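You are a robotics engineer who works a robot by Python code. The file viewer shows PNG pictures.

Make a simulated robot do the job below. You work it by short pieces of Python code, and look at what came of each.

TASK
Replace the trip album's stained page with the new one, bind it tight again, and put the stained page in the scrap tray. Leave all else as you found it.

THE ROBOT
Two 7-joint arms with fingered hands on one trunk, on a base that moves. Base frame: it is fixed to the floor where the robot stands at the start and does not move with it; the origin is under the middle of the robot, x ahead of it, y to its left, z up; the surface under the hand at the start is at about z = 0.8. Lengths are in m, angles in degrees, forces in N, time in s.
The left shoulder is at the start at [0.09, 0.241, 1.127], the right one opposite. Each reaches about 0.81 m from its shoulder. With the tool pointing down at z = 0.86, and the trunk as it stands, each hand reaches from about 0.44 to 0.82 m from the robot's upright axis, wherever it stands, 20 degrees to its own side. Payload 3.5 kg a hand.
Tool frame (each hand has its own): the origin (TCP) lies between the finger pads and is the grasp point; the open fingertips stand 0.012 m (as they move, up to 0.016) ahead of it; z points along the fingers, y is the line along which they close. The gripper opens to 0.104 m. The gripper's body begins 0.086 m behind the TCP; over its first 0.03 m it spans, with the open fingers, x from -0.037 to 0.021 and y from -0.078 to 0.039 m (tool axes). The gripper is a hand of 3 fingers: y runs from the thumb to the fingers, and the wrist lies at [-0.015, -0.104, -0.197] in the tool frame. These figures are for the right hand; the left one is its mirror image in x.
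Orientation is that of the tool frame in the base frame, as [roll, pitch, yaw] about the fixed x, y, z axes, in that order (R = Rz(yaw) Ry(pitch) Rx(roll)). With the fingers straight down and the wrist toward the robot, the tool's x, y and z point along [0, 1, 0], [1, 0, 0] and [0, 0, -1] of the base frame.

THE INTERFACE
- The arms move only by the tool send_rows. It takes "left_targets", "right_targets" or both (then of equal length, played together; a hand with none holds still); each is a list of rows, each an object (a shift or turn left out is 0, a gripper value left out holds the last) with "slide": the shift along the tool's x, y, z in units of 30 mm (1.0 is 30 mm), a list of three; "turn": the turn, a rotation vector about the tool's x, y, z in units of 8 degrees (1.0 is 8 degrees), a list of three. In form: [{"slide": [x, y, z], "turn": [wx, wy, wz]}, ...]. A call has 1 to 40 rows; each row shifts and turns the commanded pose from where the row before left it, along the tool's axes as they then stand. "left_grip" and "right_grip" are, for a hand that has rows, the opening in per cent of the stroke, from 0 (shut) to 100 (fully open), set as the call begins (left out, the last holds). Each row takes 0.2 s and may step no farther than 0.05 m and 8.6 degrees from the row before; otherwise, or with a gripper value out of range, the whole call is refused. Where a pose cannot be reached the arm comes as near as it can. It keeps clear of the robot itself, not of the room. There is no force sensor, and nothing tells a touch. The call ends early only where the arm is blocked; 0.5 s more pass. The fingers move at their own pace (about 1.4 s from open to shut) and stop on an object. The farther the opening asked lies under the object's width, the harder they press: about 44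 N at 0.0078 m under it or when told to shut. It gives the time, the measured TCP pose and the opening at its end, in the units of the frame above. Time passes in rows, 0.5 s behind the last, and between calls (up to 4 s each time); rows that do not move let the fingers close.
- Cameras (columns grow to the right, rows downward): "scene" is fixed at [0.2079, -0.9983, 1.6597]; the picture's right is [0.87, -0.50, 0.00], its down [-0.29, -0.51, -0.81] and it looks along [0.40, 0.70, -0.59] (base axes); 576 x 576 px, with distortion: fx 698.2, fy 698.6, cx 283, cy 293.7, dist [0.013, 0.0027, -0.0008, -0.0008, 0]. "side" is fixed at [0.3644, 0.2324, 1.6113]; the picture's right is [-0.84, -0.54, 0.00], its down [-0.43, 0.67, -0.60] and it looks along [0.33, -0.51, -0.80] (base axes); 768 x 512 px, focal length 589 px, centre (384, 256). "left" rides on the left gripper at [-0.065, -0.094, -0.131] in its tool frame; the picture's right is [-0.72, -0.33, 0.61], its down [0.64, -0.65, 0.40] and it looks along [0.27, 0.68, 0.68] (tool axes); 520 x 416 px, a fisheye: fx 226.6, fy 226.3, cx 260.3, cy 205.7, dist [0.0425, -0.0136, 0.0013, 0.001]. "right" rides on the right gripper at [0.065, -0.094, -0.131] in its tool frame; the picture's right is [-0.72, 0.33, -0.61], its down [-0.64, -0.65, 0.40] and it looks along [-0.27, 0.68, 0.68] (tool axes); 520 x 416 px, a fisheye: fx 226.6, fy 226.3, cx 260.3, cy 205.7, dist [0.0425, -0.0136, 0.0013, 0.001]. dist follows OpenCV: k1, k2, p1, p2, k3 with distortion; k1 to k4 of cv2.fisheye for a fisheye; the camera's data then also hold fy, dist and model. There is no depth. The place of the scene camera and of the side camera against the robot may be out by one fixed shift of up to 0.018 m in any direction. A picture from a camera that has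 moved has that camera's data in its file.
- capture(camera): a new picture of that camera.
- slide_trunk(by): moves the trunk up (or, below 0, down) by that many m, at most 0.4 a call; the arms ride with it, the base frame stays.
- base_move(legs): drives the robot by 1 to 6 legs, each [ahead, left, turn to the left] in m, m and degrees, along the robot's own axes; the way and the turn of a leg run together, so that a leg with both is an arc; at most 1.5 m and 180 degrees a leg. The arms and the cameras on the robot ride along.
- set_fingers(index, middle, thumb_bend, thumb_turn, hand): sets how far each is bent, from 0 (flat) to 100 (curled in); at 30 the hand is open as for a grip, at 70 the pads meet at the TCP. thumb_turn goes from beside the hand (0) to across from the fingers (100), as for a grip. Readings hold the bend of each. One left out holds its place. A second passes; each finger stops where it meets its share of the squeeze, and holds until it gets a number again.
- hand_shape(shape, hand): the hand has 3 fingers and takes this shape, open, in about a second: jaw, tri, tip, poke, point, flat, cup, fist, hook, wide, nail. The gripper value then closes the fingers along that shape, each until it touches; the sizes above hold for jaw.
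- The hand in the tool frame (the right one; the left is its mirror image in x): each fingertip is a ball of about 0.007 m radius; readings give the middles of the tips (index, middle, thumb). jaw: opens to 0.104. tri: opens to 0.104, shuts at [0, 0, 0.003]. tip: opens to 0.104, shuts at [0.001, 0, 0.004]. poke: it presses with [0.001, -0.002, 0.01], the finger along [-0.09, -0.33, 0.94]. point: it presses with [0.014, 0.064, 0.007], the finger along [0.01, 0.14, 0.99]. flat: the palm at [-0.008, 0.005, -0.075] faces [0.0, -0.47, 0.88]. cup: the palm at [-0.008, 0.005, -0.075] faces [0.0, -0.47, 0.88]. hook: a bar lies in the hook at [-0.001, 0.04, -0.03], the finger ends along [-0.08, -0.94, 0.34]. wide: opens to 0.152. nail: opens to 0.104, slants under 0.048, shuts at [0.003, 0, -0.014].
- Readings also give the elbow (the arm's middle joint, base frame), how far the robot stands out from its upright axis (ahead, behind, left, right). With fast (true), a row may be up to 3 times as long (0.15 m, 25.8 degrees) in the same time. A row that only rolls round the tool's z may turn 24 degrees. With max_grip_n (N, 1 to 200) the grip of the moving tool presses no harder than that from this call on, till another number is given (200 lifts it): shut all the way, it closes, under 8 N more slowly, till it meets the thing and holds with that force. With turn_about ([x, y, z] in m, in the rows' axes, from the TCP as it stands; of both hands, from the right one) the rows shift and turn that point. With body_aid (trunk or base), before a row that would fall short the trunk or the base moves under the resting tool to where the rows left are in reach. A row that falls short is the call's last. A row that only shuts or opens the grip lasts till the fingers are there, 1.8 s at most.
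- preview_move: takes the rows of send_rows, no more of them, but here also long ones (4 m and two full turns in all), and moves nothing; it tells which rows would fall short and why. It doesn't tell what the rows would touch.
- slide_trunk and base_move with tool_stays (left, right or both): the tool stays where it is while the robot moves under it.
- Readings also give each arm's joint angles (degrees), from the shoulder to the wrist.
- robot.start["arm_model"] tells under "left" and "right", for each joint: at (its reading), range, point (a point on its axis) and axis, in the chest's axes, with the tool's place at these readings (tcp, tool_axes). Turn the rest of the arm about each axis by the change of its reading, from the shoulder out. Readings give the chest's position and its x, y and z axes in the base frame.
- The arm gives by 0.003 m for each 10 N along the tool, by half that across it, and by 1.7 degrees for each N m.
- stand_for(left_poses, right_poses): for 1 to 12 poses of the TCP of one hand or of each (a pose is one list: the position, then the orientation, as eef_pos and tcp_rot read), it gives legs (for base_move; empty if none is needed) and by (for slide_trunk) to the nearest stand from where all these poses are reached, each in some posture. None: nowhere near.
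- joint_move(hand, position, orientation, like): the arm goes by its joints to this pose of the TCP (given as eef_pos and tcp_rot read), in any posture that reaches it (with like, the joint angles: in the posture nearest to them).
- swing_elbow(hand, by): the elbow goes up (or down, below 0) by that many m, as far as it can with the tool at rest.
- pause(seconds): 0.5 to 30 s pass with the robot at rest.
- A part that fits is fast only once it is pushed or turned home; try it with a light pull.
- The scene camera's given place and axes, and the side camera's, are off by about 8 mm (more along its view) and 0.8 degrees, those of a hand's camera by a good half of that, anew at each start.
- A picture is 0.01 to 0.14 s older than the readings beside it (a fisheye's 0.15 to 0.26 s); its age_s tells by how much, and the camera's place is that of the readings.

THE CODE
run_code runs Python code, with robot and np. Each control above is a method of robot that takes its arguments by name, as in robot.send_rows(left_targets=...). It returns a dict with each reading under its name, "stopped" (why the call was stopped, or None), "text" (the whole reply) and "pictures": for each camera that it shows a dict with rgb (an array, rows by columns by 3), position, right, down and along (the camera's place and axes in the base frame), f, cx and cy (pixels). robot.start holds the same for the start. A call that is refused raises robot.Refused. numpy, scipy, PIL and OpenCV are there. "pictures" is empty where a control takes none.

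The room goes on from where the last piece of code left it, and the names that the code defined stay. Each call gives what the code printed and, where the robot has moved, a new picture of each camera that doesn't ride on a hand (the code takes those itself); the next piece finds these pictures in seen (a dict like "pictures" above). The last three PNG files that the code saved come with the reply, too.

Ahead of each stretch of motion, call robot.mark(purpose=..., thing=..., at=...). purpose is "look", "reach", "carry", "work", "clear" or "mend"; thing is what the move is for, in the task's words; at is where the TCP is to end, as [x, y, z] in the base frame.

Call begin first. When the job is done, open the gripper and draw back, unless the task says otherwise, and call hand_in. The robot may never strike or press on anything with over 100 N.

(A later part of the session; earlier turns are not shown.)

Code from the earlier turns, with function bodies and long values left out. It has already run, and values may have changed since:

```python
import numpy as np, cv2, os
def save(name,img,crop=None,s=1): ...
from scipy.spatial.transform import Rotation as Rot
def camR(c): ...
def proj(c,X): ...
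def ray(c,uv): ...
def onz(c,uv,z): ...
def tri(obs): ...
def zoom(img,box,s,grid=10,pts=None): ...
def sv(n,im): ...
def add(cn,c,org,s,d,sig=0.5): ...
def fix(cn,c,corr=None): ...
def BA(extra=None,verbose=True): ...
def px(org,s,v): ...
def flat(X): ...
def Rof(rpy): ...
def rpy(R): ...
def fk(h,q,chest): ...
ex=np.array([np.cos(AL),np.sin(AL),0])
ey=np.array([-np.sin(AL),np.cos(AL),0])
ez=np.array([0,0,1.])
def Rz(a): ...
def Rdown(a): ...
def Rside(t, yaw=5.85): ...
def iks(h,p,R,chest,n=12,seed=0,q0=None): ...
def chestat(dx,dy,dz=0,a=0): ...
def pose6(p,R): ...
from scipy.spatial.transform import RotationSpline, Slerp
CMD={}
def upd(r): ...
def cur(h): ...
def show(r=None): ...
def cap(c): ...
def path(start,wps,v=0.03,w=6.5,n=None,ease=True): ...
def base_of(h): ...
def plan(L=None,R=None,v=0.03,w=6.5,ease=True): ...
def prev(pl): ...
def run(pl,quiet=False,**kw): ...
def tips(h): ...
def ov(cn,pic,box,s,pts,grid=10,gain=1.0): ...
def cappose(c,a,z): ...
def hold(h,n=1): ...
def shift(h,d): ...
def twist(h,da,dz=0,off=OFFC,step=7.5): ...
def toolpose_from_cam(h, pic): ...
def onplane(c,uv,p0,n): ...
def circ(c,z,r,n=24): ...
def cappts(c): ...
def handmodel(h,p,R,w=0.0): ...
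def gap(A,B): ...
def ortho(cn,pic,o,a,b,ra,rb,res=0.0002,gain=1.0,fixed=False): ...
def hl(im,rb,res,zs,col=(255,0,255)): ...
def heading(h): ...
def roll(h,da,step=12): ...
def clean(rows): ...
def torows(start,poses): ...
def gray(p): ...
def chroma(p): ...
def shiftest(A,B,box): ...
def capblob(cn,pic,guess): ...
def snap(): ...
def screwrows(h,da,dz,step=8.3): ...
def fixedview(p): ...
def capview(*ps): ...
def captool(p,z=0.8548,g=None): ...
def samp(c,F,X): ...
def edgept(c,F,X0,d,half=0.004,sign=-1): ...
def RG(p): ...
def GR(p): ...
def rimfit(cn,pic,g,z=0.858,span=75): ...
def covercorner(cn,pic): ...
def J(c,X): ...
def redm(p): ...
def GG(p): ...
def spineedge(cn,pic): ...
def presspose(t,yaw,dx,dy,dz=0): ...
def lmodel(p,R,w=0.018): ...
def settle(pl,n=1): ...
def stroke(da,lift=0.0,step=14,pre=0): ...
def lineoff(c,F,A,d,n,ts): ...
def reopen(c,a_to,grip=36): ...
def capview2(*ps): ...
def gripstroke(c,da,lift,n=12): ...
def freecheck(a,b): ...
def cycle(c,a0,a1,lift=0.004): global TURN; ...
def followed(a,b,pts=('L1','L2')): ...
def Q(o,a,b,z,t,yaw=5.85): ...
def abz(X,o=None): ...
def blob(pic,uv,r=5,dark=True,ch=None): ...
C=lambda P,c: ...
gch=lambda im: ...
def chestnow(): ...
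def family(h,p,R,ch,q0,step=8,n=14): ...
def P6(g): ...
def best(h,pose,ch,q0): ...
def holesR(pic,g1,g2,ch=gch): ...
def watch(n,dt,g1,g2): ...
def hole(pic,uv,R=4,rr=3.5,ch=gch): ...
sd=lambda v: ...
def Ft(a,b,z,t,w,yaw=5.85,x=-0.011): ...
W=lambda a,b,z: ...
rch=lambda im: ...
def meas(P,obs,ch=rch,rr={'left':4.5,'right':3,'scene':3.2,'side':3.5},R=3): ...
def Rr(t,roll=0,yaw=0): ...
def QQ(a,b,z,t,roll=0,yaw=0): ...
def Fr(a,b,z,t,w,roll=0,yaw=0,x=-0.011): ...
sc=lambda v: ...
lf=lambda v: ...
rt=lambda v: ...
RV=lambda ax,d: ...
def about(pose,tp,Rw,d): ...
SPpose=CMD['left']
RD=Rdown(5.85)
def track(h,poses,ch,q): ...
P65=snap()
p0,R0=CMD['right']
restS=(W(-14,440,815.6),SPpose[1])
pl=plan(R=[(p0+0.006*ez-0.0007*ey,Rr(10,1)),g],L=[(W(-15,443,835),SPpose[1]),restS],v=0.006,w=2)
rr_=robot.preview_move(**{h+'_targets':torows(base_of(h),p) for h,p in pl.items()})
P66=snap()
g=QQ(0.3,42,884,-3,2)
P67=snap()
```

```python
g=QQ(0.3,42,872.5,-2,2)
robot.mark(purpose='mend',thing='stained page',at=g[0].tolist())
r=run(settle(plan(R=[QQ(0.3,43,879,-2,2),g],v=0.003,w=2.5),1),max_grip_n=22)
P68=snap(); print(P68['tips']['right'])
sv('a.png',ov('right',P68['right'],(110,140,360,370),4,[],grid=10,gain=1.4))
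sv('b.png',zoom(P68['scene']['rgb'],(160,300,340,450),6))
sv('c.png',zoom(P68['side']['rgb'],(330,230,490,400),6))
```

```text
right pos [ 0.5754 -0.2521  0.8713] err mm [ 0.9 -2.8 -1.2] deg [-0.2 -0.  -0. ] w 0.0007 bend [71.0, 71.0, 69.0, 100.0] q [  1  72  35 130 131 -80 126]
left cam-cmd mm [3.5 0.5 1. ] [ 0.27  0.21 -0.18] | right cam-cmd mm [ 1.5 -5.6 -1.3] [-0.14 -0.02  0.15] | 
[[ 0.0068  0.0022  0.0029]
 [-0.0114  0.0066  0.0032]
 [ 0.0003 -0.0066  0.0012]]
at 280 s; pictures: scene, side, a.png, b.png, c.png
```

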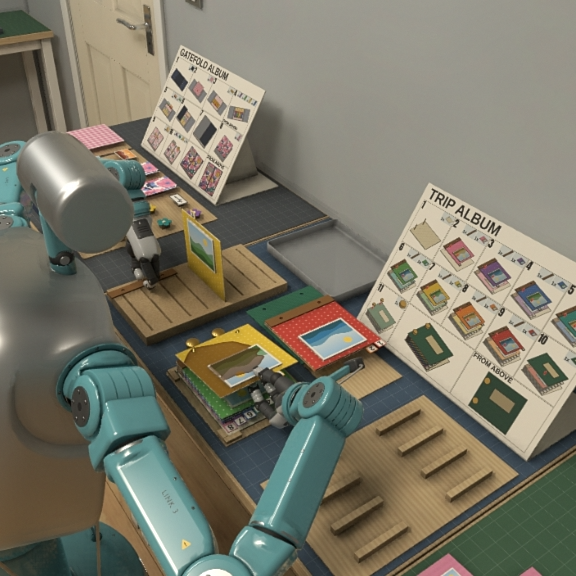

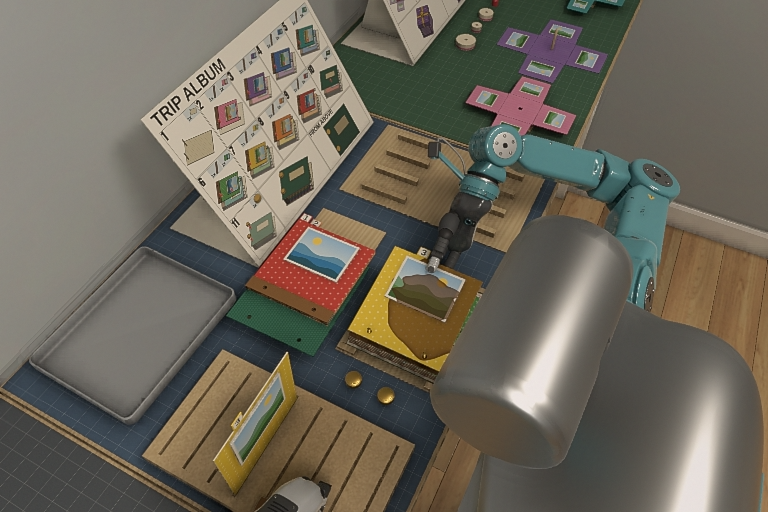

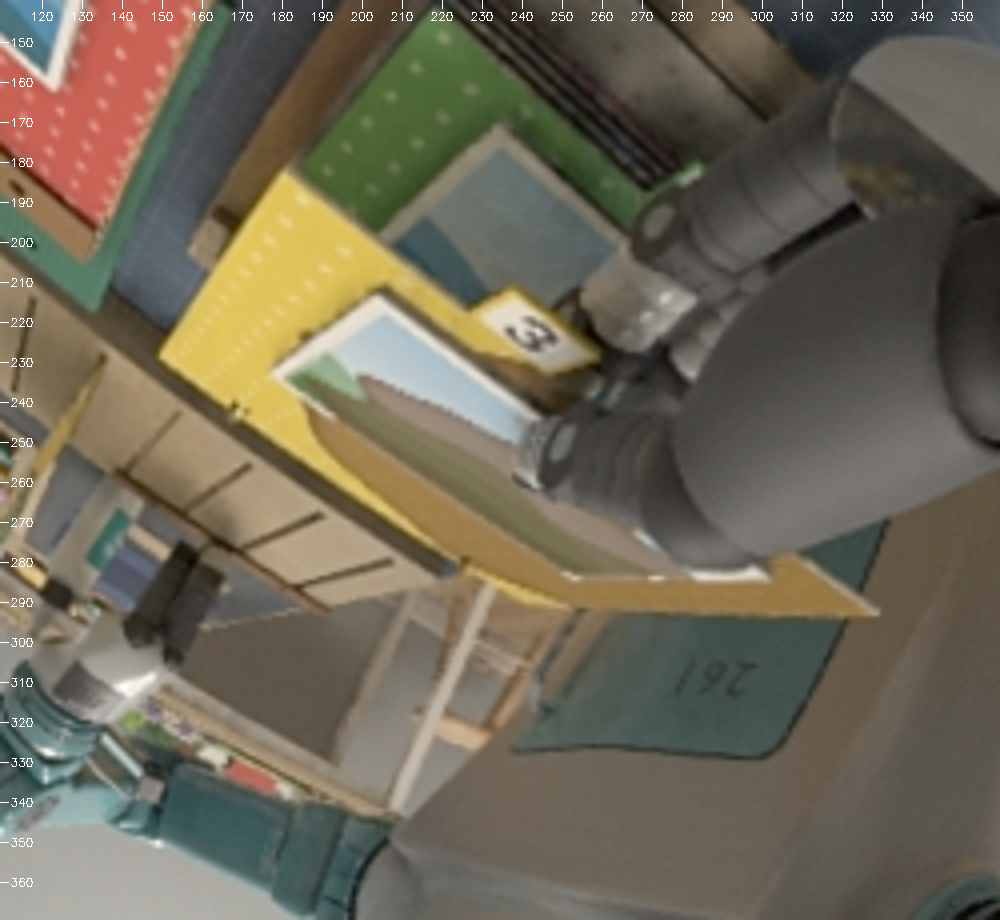

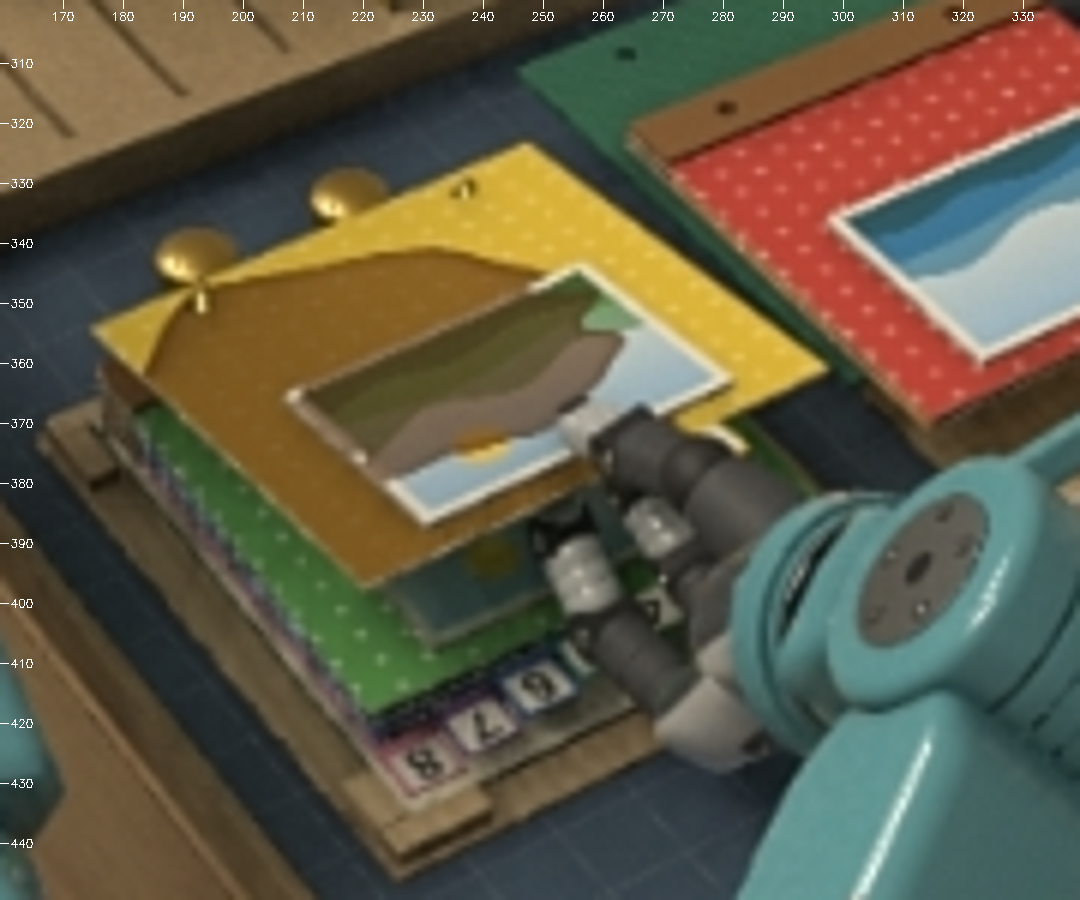

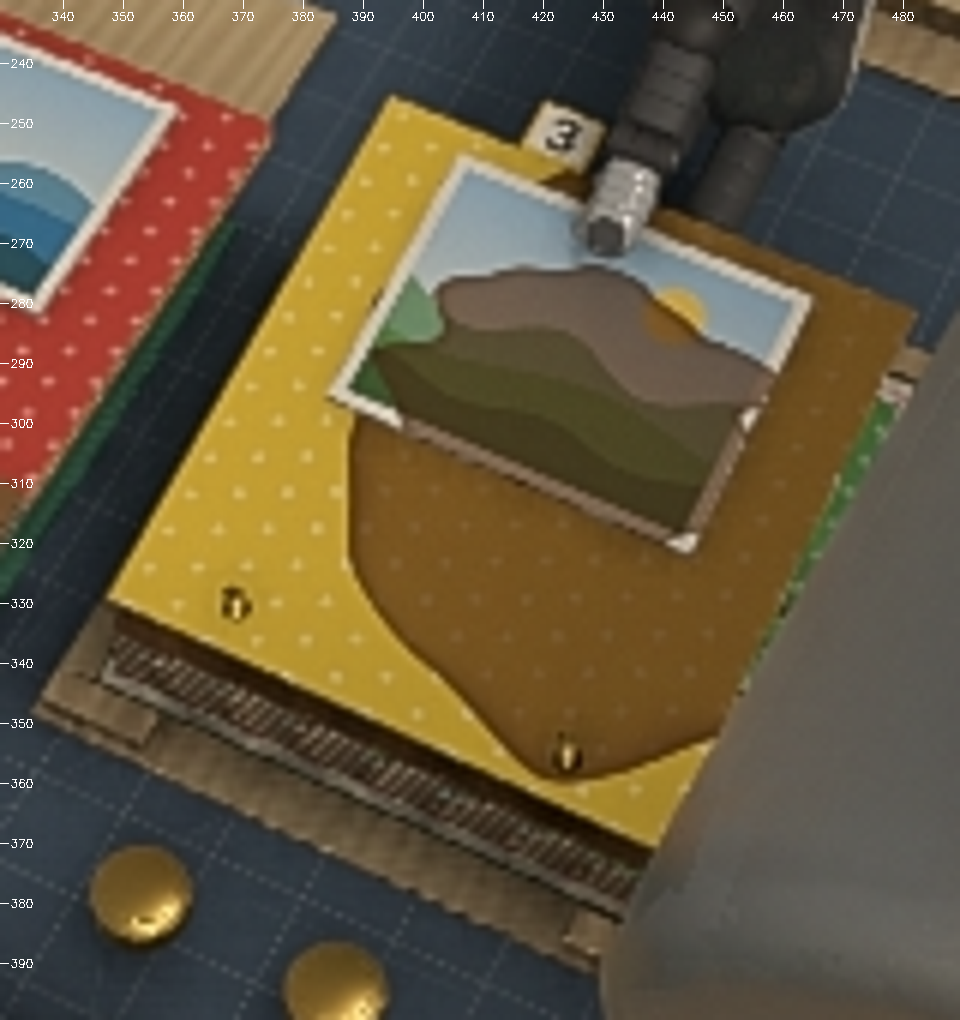

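```python
g=QQ(0.3,39,874,-5,3.5)
robot.mark(purpose='mend',thing='stained page',at=g[0].tolist())
r=run(settle(plan(R=[g],v=0.0012,w=1.2,ease=False),1))
P69=snap(); print(P69['tips']['right'])
sv('a.png',ov('right',P69['right'],(110,140,360,370),4,[],grid=10,gain=1.4))
sv('b.png',zoom(P69['scene']['rgb'],(160,300,340,450),6))
sv('c.png',zoom(P69['side']['rgb'],(330,230,490,400),6))
```

```text
right pos [ 0.5749 -0.2539  0.8738] err mm [ 0.1 -1.6 -0.2] deg [-0.4 -0.2  0.1] w 0.0003 bend [72.0, 70.0, 70.0, 100.0] q [  1  70  35 129 133 -80 125]
left cam-cmd mm [3.5 0.8 1. ] [ 0.26  0.2  -0.18] | right cam-cmd mm [ 0.5 -3.6 -3.6] [-0.33 -0.17  0.  ] | 
[[ 0.0043  0.0013  0.0029]
 [-0.0114  0.0066  0.0032]
 [-0.0005 -0.0058  0.0021]]
at 281 s; pictures: scene, side, a.png, b.png, c.png
```

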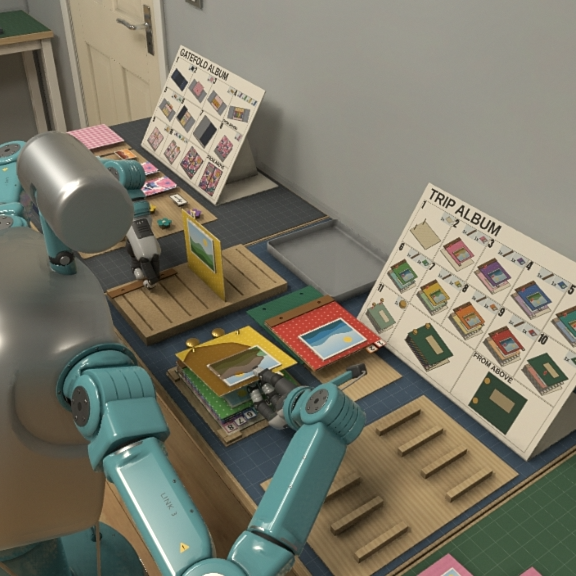

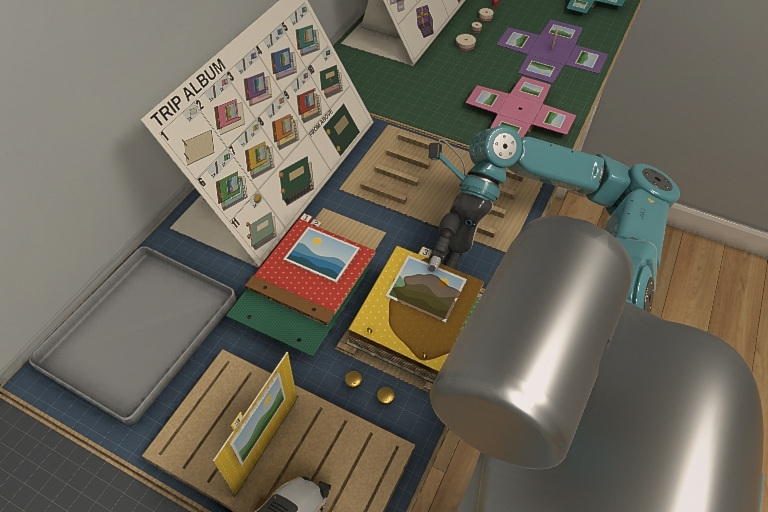

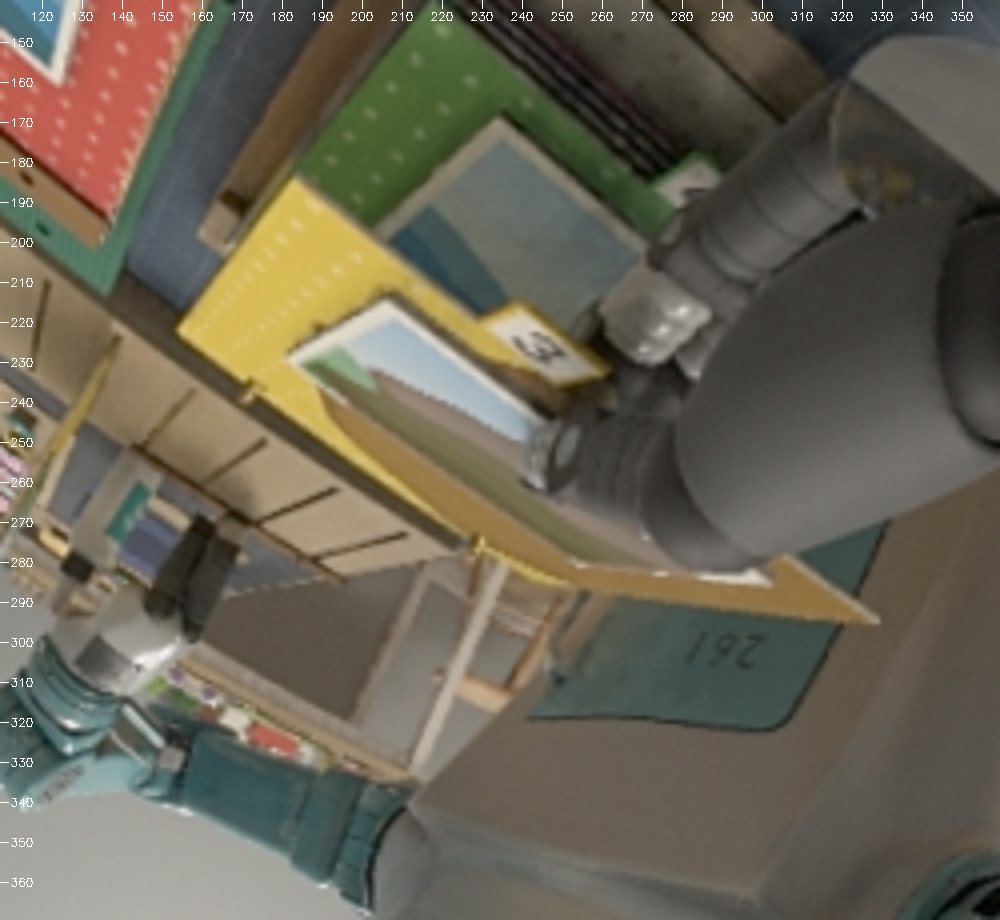

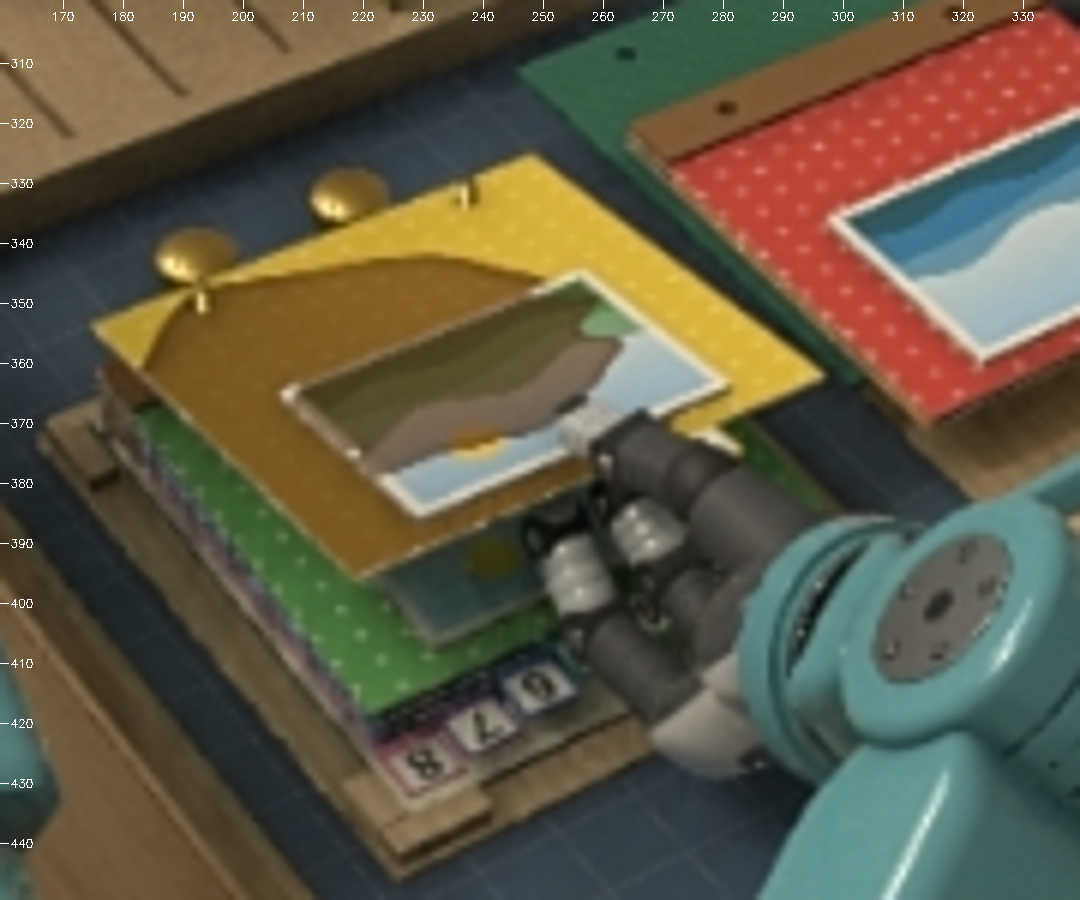

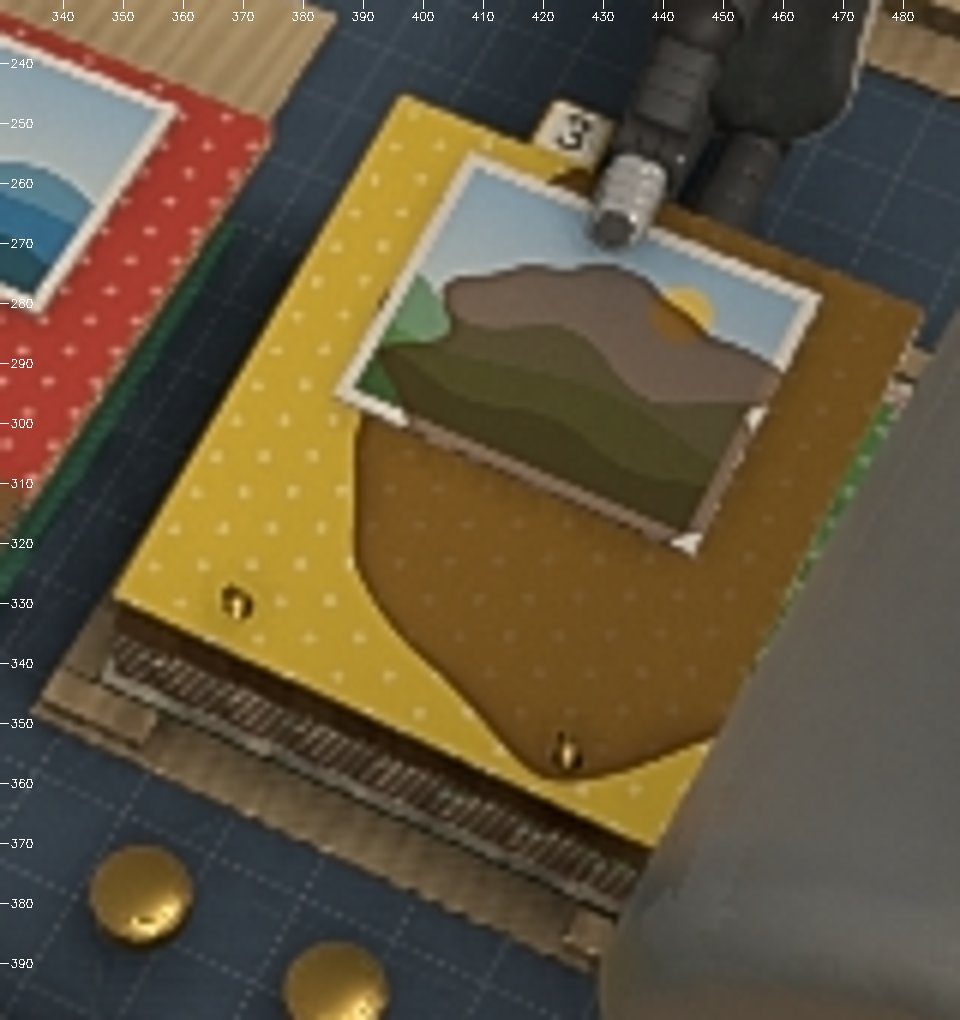

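```python
rows=[QQ(0.3,38,874,-5,3.5,0.8),QQ(0.3,37,874,-5,3.5,-0.8),QQ(0.3,36,874,-5,3.5,0.8),QQ(0.3,35,874,-5,3.5,0)]
robot.mark(purpose='mend',thing='stained page',at=rows[-1][0].tolist())
r=run(settle({'right':rows},1))
P70=snap(); print(P70['tips']['right'])
sv('a.png',ov('right',P70['right'],(110,140,360,370),4,[],grid=10,gain=1.4))
sv('b.png',zoom(P70['scene']['rgb'],(160,300,340,450),6))
sv('c.png',zoom(P70['side']['rgb'],(330,230,490,400),6))
```

```text
right pos [ 0.5745 -0.2569  0.8739] err mm [-0.7 -0.6 -0.1] deg [-0.4 -0.   0.2] w 0.0 bend [71.0, 71.0, 70.0, 100.0] q [  1  70  35 128 133 -81 125]
left cam-cmd mm [3.4 0.9 1. ] [ 0.25  0.19 -0.18] | right cam-cmd mm [-0.1 -2.4 -1.3] [-0.37 -0.04  0.36] | 
[[ 0.0059  0.0033  0.0029]
 [-0.011   0.0048  0.003 ]
 [ 0.0012 -0.0043  0.0017]]
at 282 s; pictures: scene, side, a.png, b.png, c.png
```

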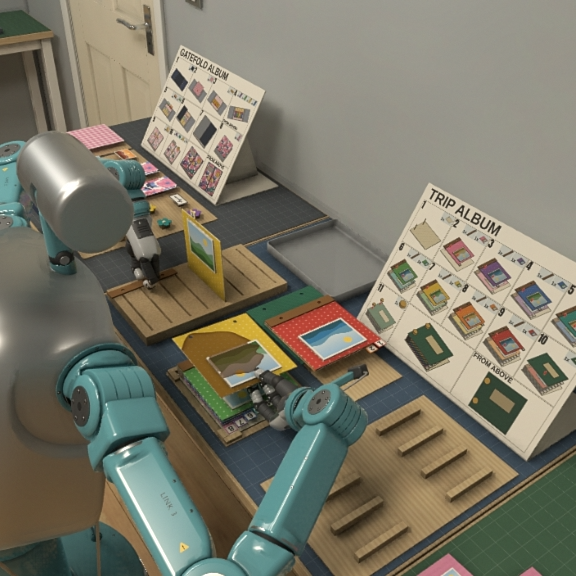

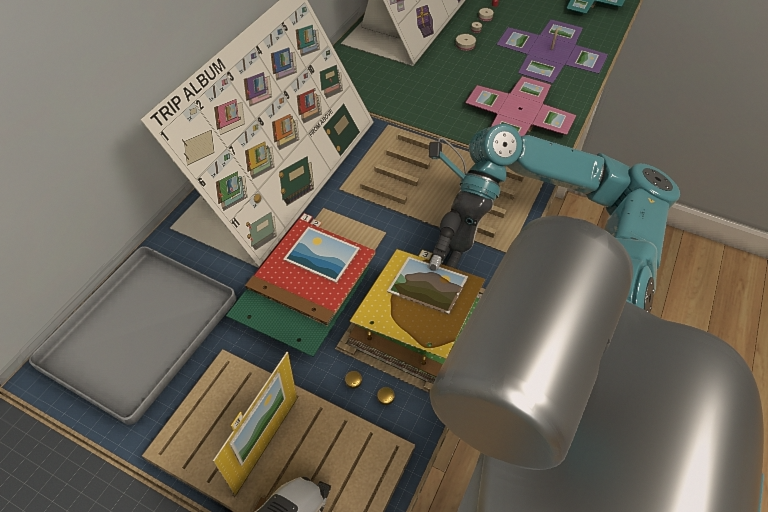

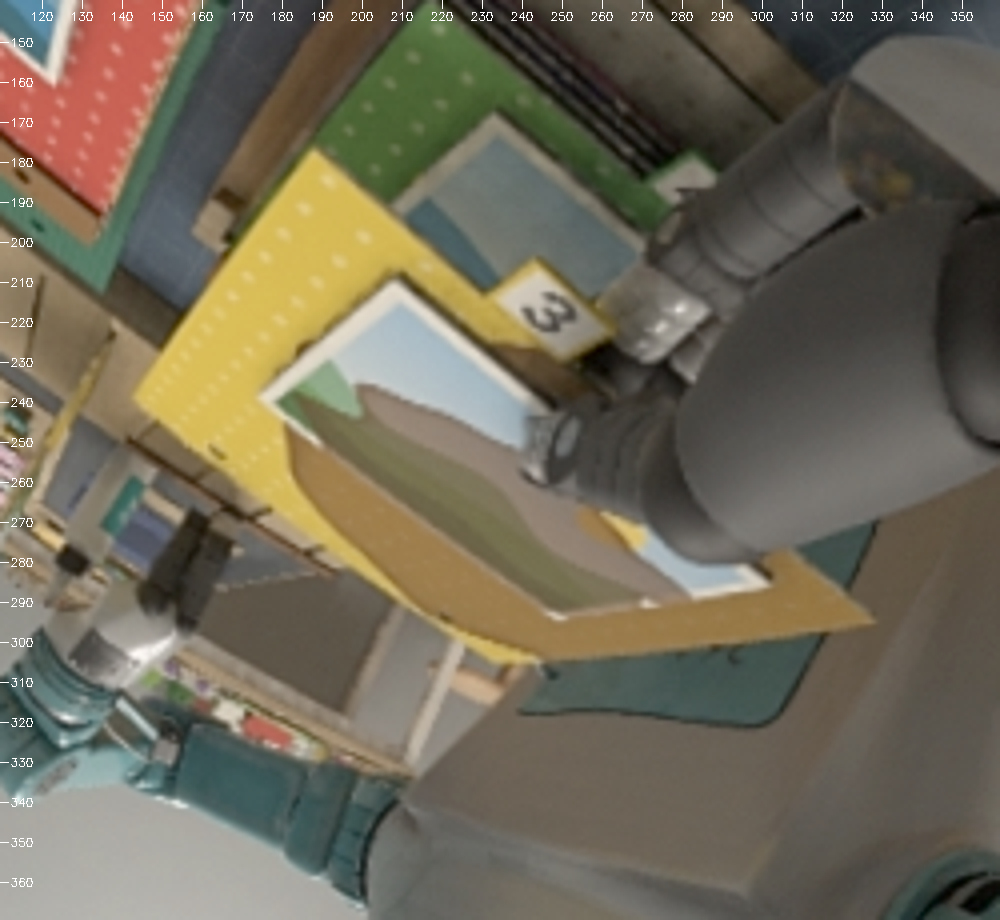

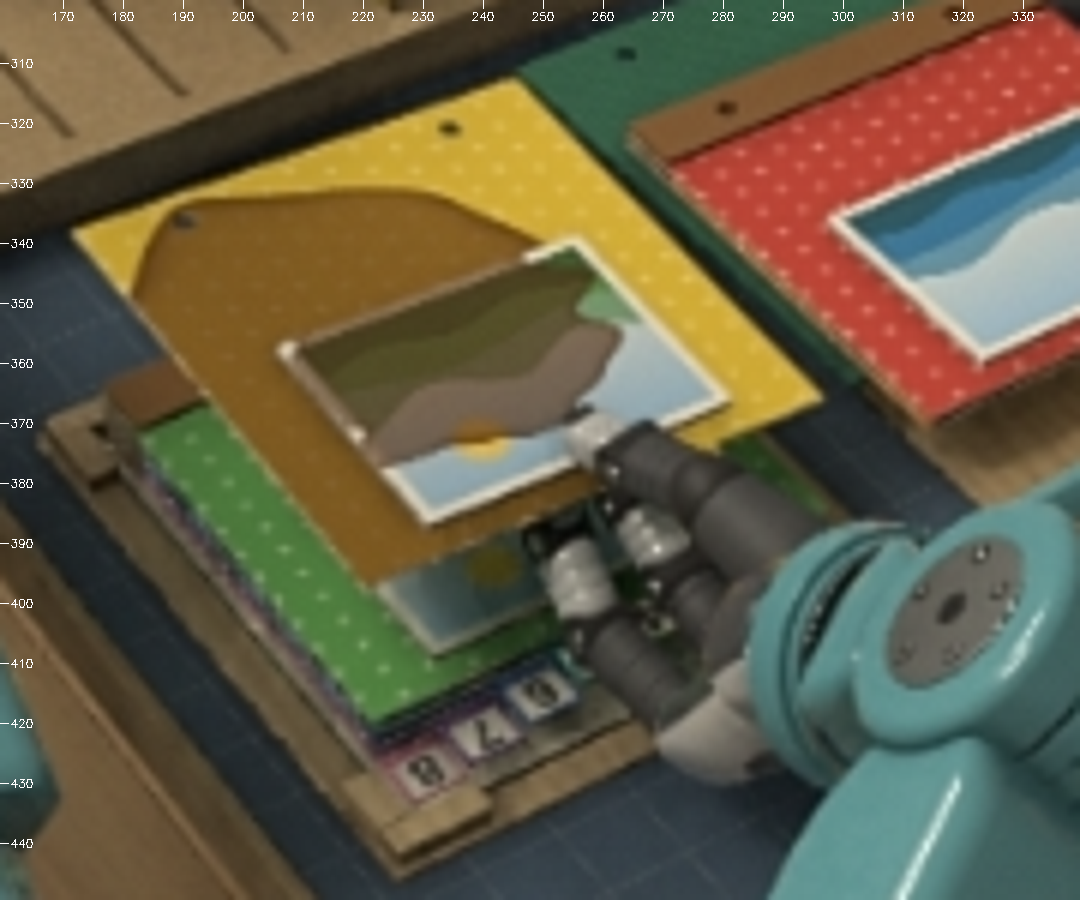

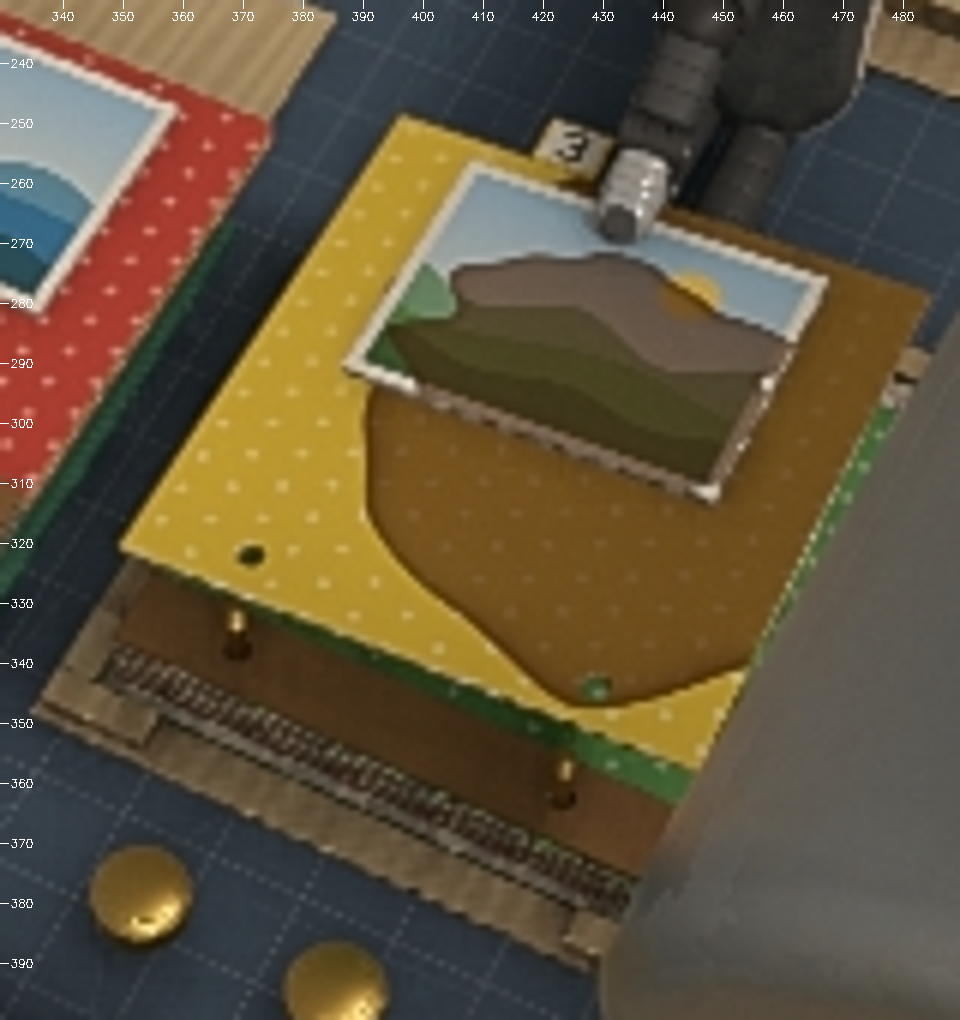

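```python
BOX={'album':(-88,88,-15,195,858),'rails':(105,266,0,237,843),'caps':(-40,55,215,250,815),'block':(-87,235,282,463,822),'newpage':(86,97,295,451,980),'tray':(278,480,180,435,827)}
def clear(ptsr,boxes=BOX,skip=()):
    P_,rr=ptsr; A=abz(P_); out={}
    for k,(a0,a1,b0,b1,zt) in boxes.items():
        if k in skip: continue
        d=np.sqrt(np.maximum(0,np.maximum(a0-A[:,0],A[:,0]-a1))**2+np.maximum(0,np.maximum(b0-A[:,1],A[:,1]-b1))**2+np.maximum(0,A[:,2]-zt)**2)-rr*1000
        out[k]=d.min()
    de=((283+(A[:,2]-801)*0.58)-A[:,0])*0.865; m=(A[:,1]<135)&(A[:,2]<1070)
    out['easel']=(de-rr*1000)[m].min() if m.any() else 999
    out['table']=(A[:,2]-801-rr*1000).min()
    return out
def pagepts(p,R,x0=-78,x1=72,z0=-32,z1=146):
    G=np.array([[x,0,z] for x in np.linspace(x0,x1,9) for z in np.linspace(z0,z1,9)])/1000
    return p+G@R.T,np.zeros(len(G))
def report(rows,h='right',page=True,skip=()):
    for i,(p,R) in enumerate(rows):
        a=clear(handmodel(h,p,R),skip=skip); ka=min(a,key=a.get); s=f'{i} {abz(p)[0]} hand {ka} {a[ka]:.0f}'
        if page: b=clear(pagepts(p,R),skip=skip); kb=min(b,key=b.get); s+=f' page {kb} {b[kb]:.0f}'
        print(s)
sl=Slerp([0,1],Rot.from_matrix([Rr(0),RD])); SR=lambda u: sl(u).as_matrix()
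wp=[(W(8,42,900),SR(0.03)),(W(55,80,975),SR(0.35)),(W(125,140,1012),SR(0.72)),(W(168,230,1005),SR(0.97)),(W(174,330,988),RD),(W(174,370,982),RD)]
pl=plan(R=wp,v=0.035,w=7)
report(pl['right']); prev(pl)
print(min(gap(handmodel('right',*g_),handmodel('left',*CMD['left'])) for g_ in pl['right']))
```

```text
0 [  3.   37.5 884.3] hand album -11 page album 23
1 [  8.5  42.5 901.3] hand album 0 page album 34
2 [ 15.   47.9 916.2] hand album 17 page album 34
3 [ 22.2  53.7 930.6] hand album 34 page album 34
4 [ 29.9  59.9 944. ] hand album 50 page album 33
5 [ 38.1  66.3 956.2] hand album 65 page album 32
6 [ 46.6  73.1 966.7] hand album 79 page album 29
7 [ 55.2  80.2 975.2] hand album 91 page album 24
8 [ 64.4  87.3 982.7] hand album 102 page album 20
9 [ 74.2  94.4 990.1] hand album 111 page album 17
10 [ 84.6 101.8 997. ] hand album 120 page album 14
11 [  95.1  109.8 1003.1] hand album 127 page album 12
12 [ 105.5  118.7 1007.8] hand album 133 page album 9
13 [ 115.6  128.7 1010.9] hand album 138 page album 7
14 [ 125.2  140.2 1012. ] hand album 142 page album 4
15 [ 135.5  154.2 1011.6] hand newpage 137 page album 1
16 [ 146.7  171.2 1010.5] hand newpage 124 page rails 14
17 [ 157.   190.9 1008.8] hand newpage 111 page rails 12
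18 [ 164.9  212.9 1006.7] hand newpage 96 page rails 12
19 [ 168.7  237.3 1004.2] hand newpage 79 page rails 13
20 [170.9 266.9 999.4] hand newpage 63 page rails 9
21 [172.7 299.9 993.3] hand newpage 56 page rails 4
22 [174.1 332.4 987.6] hand newpage 54 page rails 17
23 [174.2 357.4 983.8] hand newpage 53 page block 16
24 [174. 370. 982.] hand newpage 52 page block 14
25 rows: every row is in reach
right fingertips at the last pose, as now bent (base frame): [[0.716, 0.1, 0.977], [0.72, 0.084, 0.977], [0.71, 0.095, 0.978]]
0.10101087328066265
at 282 s; pictures: scene, side
```

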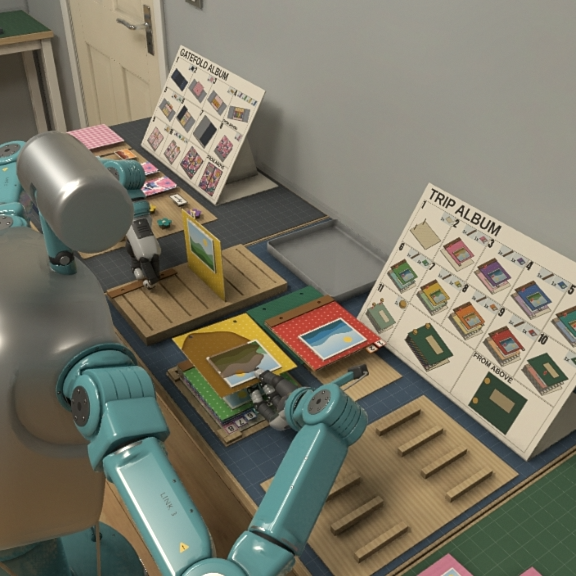

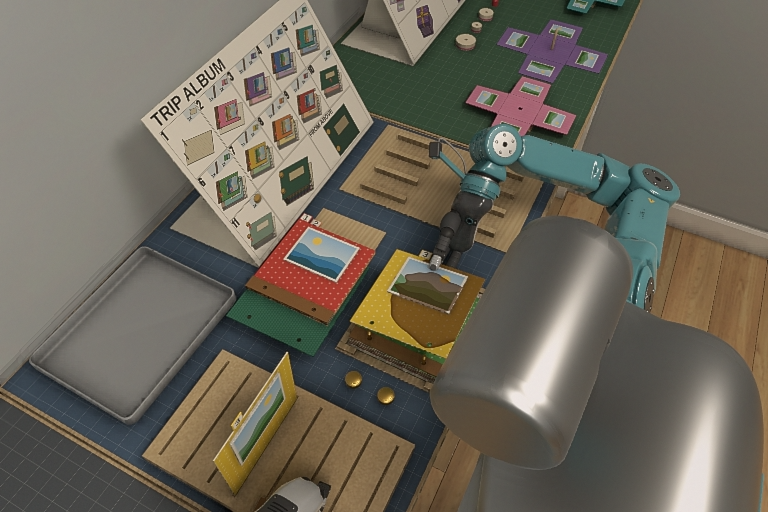

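```python
wp=[(W(8,42,903),SR(0.03)),(W(55,78,988),SR(0.35)),(W(125,138,1032),SR(0.72)),(W(168,230,1025),SR(0.97)),(W(174,330,1004),RD),(W(174,374,984),RD)]
pl=plan(R=wp,v=0.035,w=7)
print([round(min(clear(pagepts(*g_)).values())) for g_ in pl['right']])
rr_=prev(pl); assert 'every row' in rr_['text']
robot.mark(purpose='carry',thing='stained page',at=wp[-1][0].tolist())
r=run(settle(pl,1),max_grip_n=14)
print(r['text'][-520:])
P71=snap(); print(P71['tips']['right'])
sv('a.png',ov('right',P71['right'],(0,0,520,416),2,[],grid=50,gain=1.3))
sv('b.png',zoom(P71['scene']['rgb'],(150,170,310,330),6))
sv('c.png',ov('left',P71['left'],(100,200,260,380),5,[],grid=20,gain=1.3))
```

```text
[25, 37, 39, 41, 42, 42, 40, 37, 34, 32, 31, 30, 28, 26, 23, 20, 26, 32, 33, 32, 27, 20, 27, 22, 16]
25 rows: every row is in reach
right fingertips at the last pose, as now bent (base frame): [[0.716, 0.104, 0.979], [0.72, 0.088, 0.979], [0.709, 0.099, 0.98]]
right pos [0.7131 0.0978 0.9822] err mm [-0.3 -0.9 -1.8] deg [ 0.  -0.1  0.1] w 0.0 bend [71.0, 71.0, 70.0, 100.0] q [147  -8 -86  69  85 -92  77]
ingertips: [[0.0045, 0.0033, 0.0026], [-0.011, 0.0048, 0.003], [-0.0002, -0.0048, 0.0031]]
right_joint angles: [147.1, -8.1, -86.5, 68.9, 85.3, -92.4, 76.6]
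right_elbow: [0.5735, -0.1966, 1.1178]
right joints allow a turn about the tool's z of: [30.0, -110.0]
trunk travel left (down, up): [-0.057, 0.697]
robot x, y, heading: [0.1483, -0.0725, 5.8]
stands out: [0.626, 0.24, 0.585, 0.3]
chest position: [0.2918, -0.0554, 0.959]
chest axes: [[0.9118, 0.0942, -0.3997], [-0.1028, 0.9947, 0.0001], [0.3976, 0.041, 0.9166]]
left cam-cmd mm [ 1.9 -0.1  1.7] [ 0.33  0.23 -0.23] | right cam-cmd mm [-0.1 -1.4 -2.3] [-0.21 -0.14  0.29] | 
[[ 0.0045  0.0033  0.0026]
 [-0.011   0.0048  0.003 ]
 [-0.0002 -0.0048  0.0031]]
at 288 s; pictures: scene, side, a.png, b.png, c.png
```

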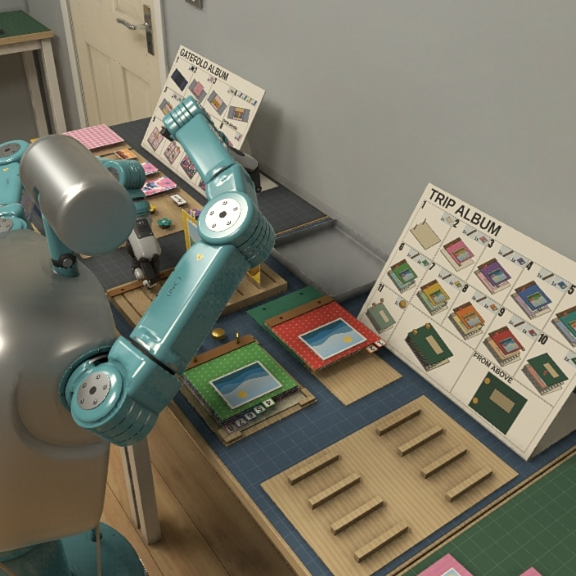

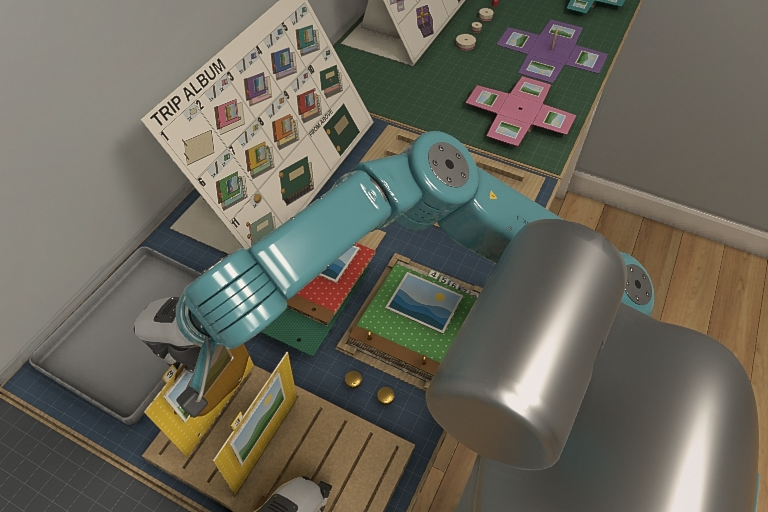

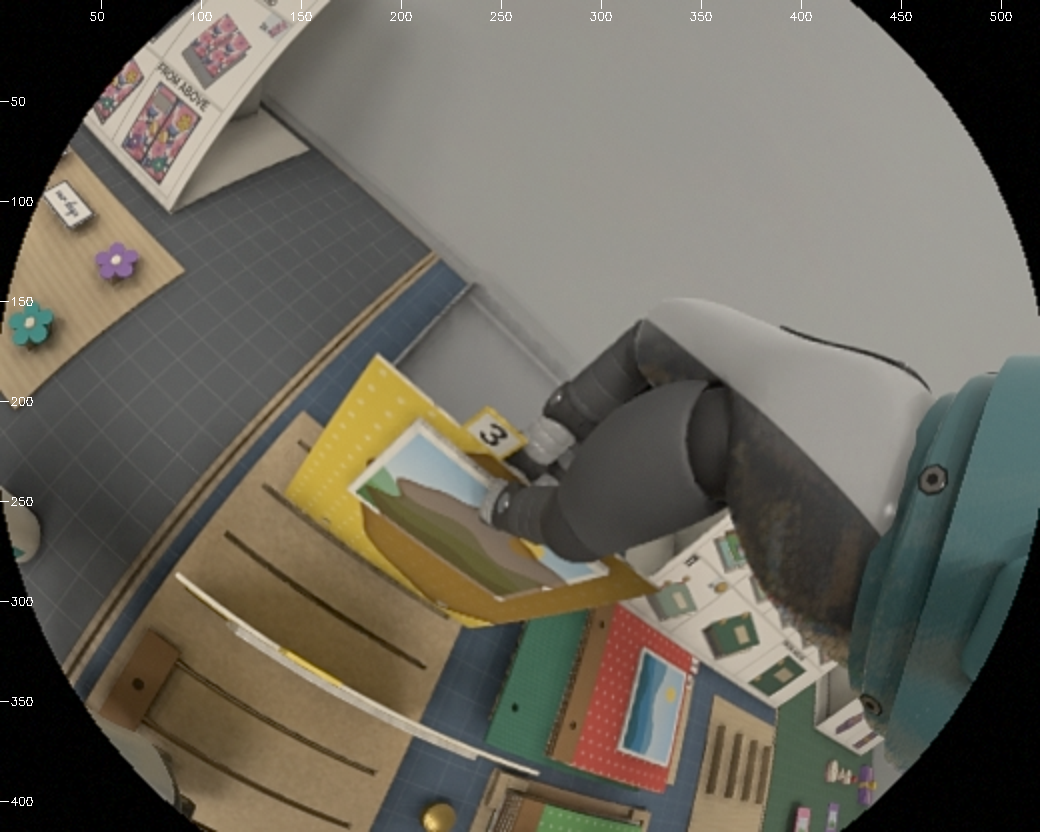

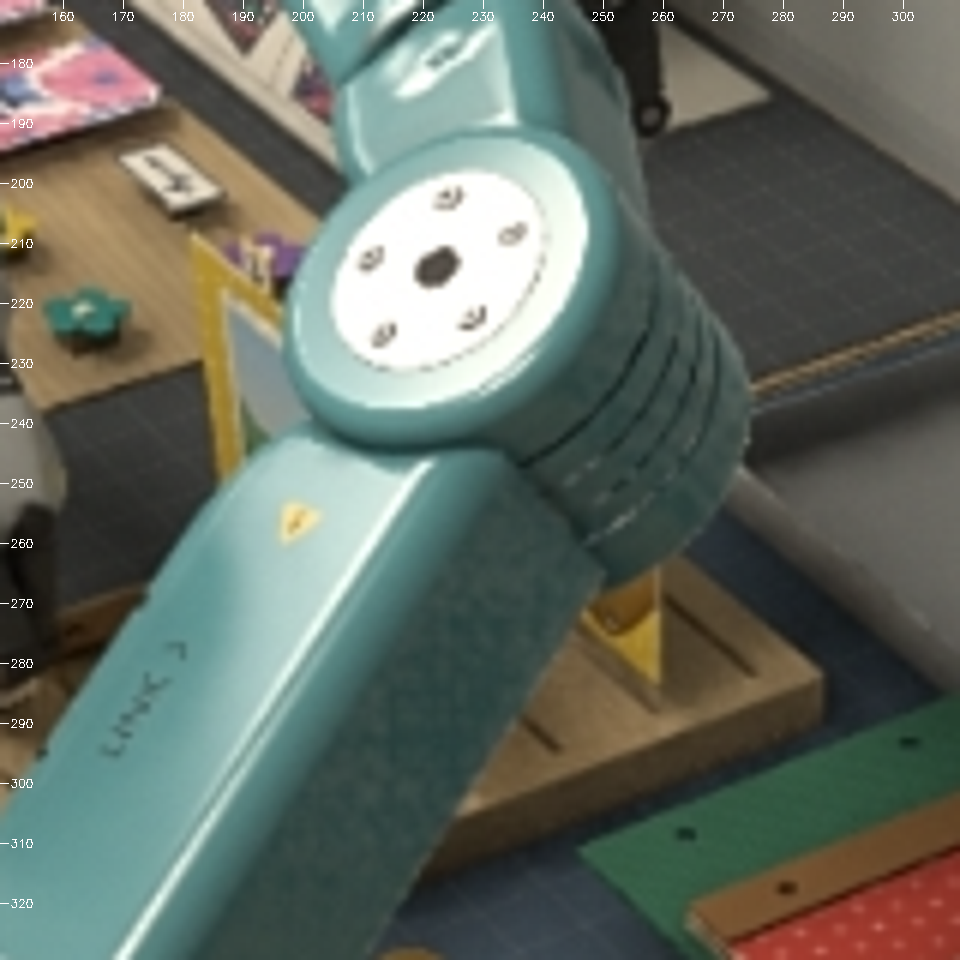

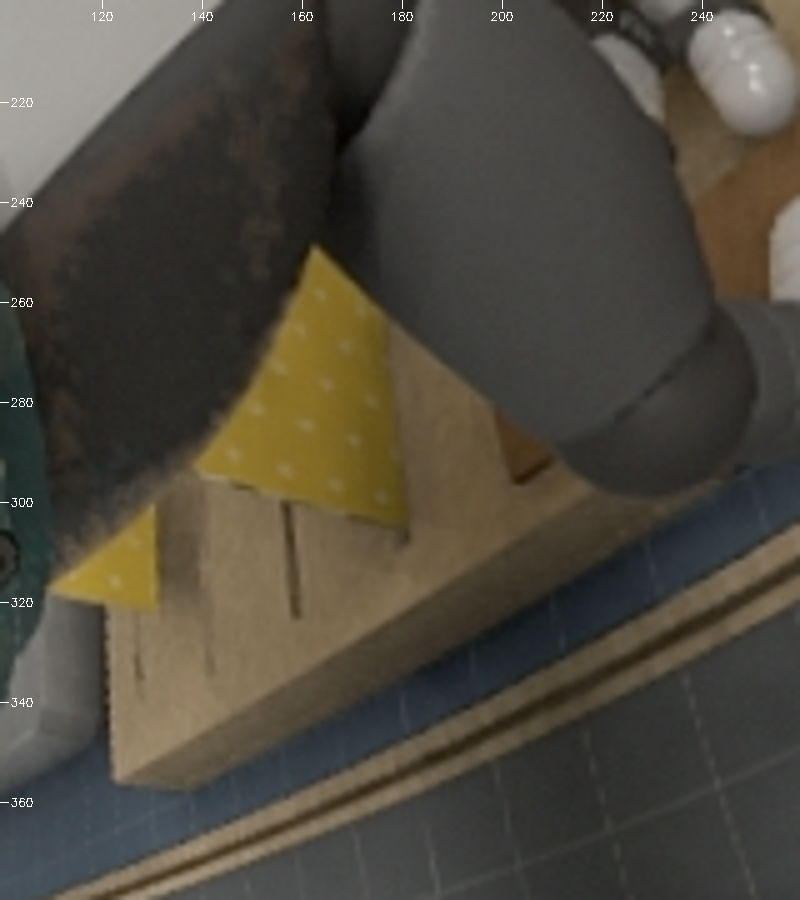

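```python
sl7=[W(174.3,451,821.6),W(174.3,295.3,821.4),W(134.1,451,821.6),W(134.1,295.3,821.4)]
sv('a.png',ov('right',P71['right'],(105,215,255,345),7,sl7,grid=10,gain=1.3))
sv('b.png',np.hstack([ov('scene',P71['scene'],(235,255,285,305),12,sl7,grid=10,gain=1.3),ov('left',P71['left'],(115,295,165,345),12,sl7,grid=10,gain=1.3)]))
sv('c.png',ov('side',P71['side'],(140,360,270,490),8,sl7,grid=10,gain=1.3))
```

```text
at 288 s; pictures: a.png, b.png, c.png
```

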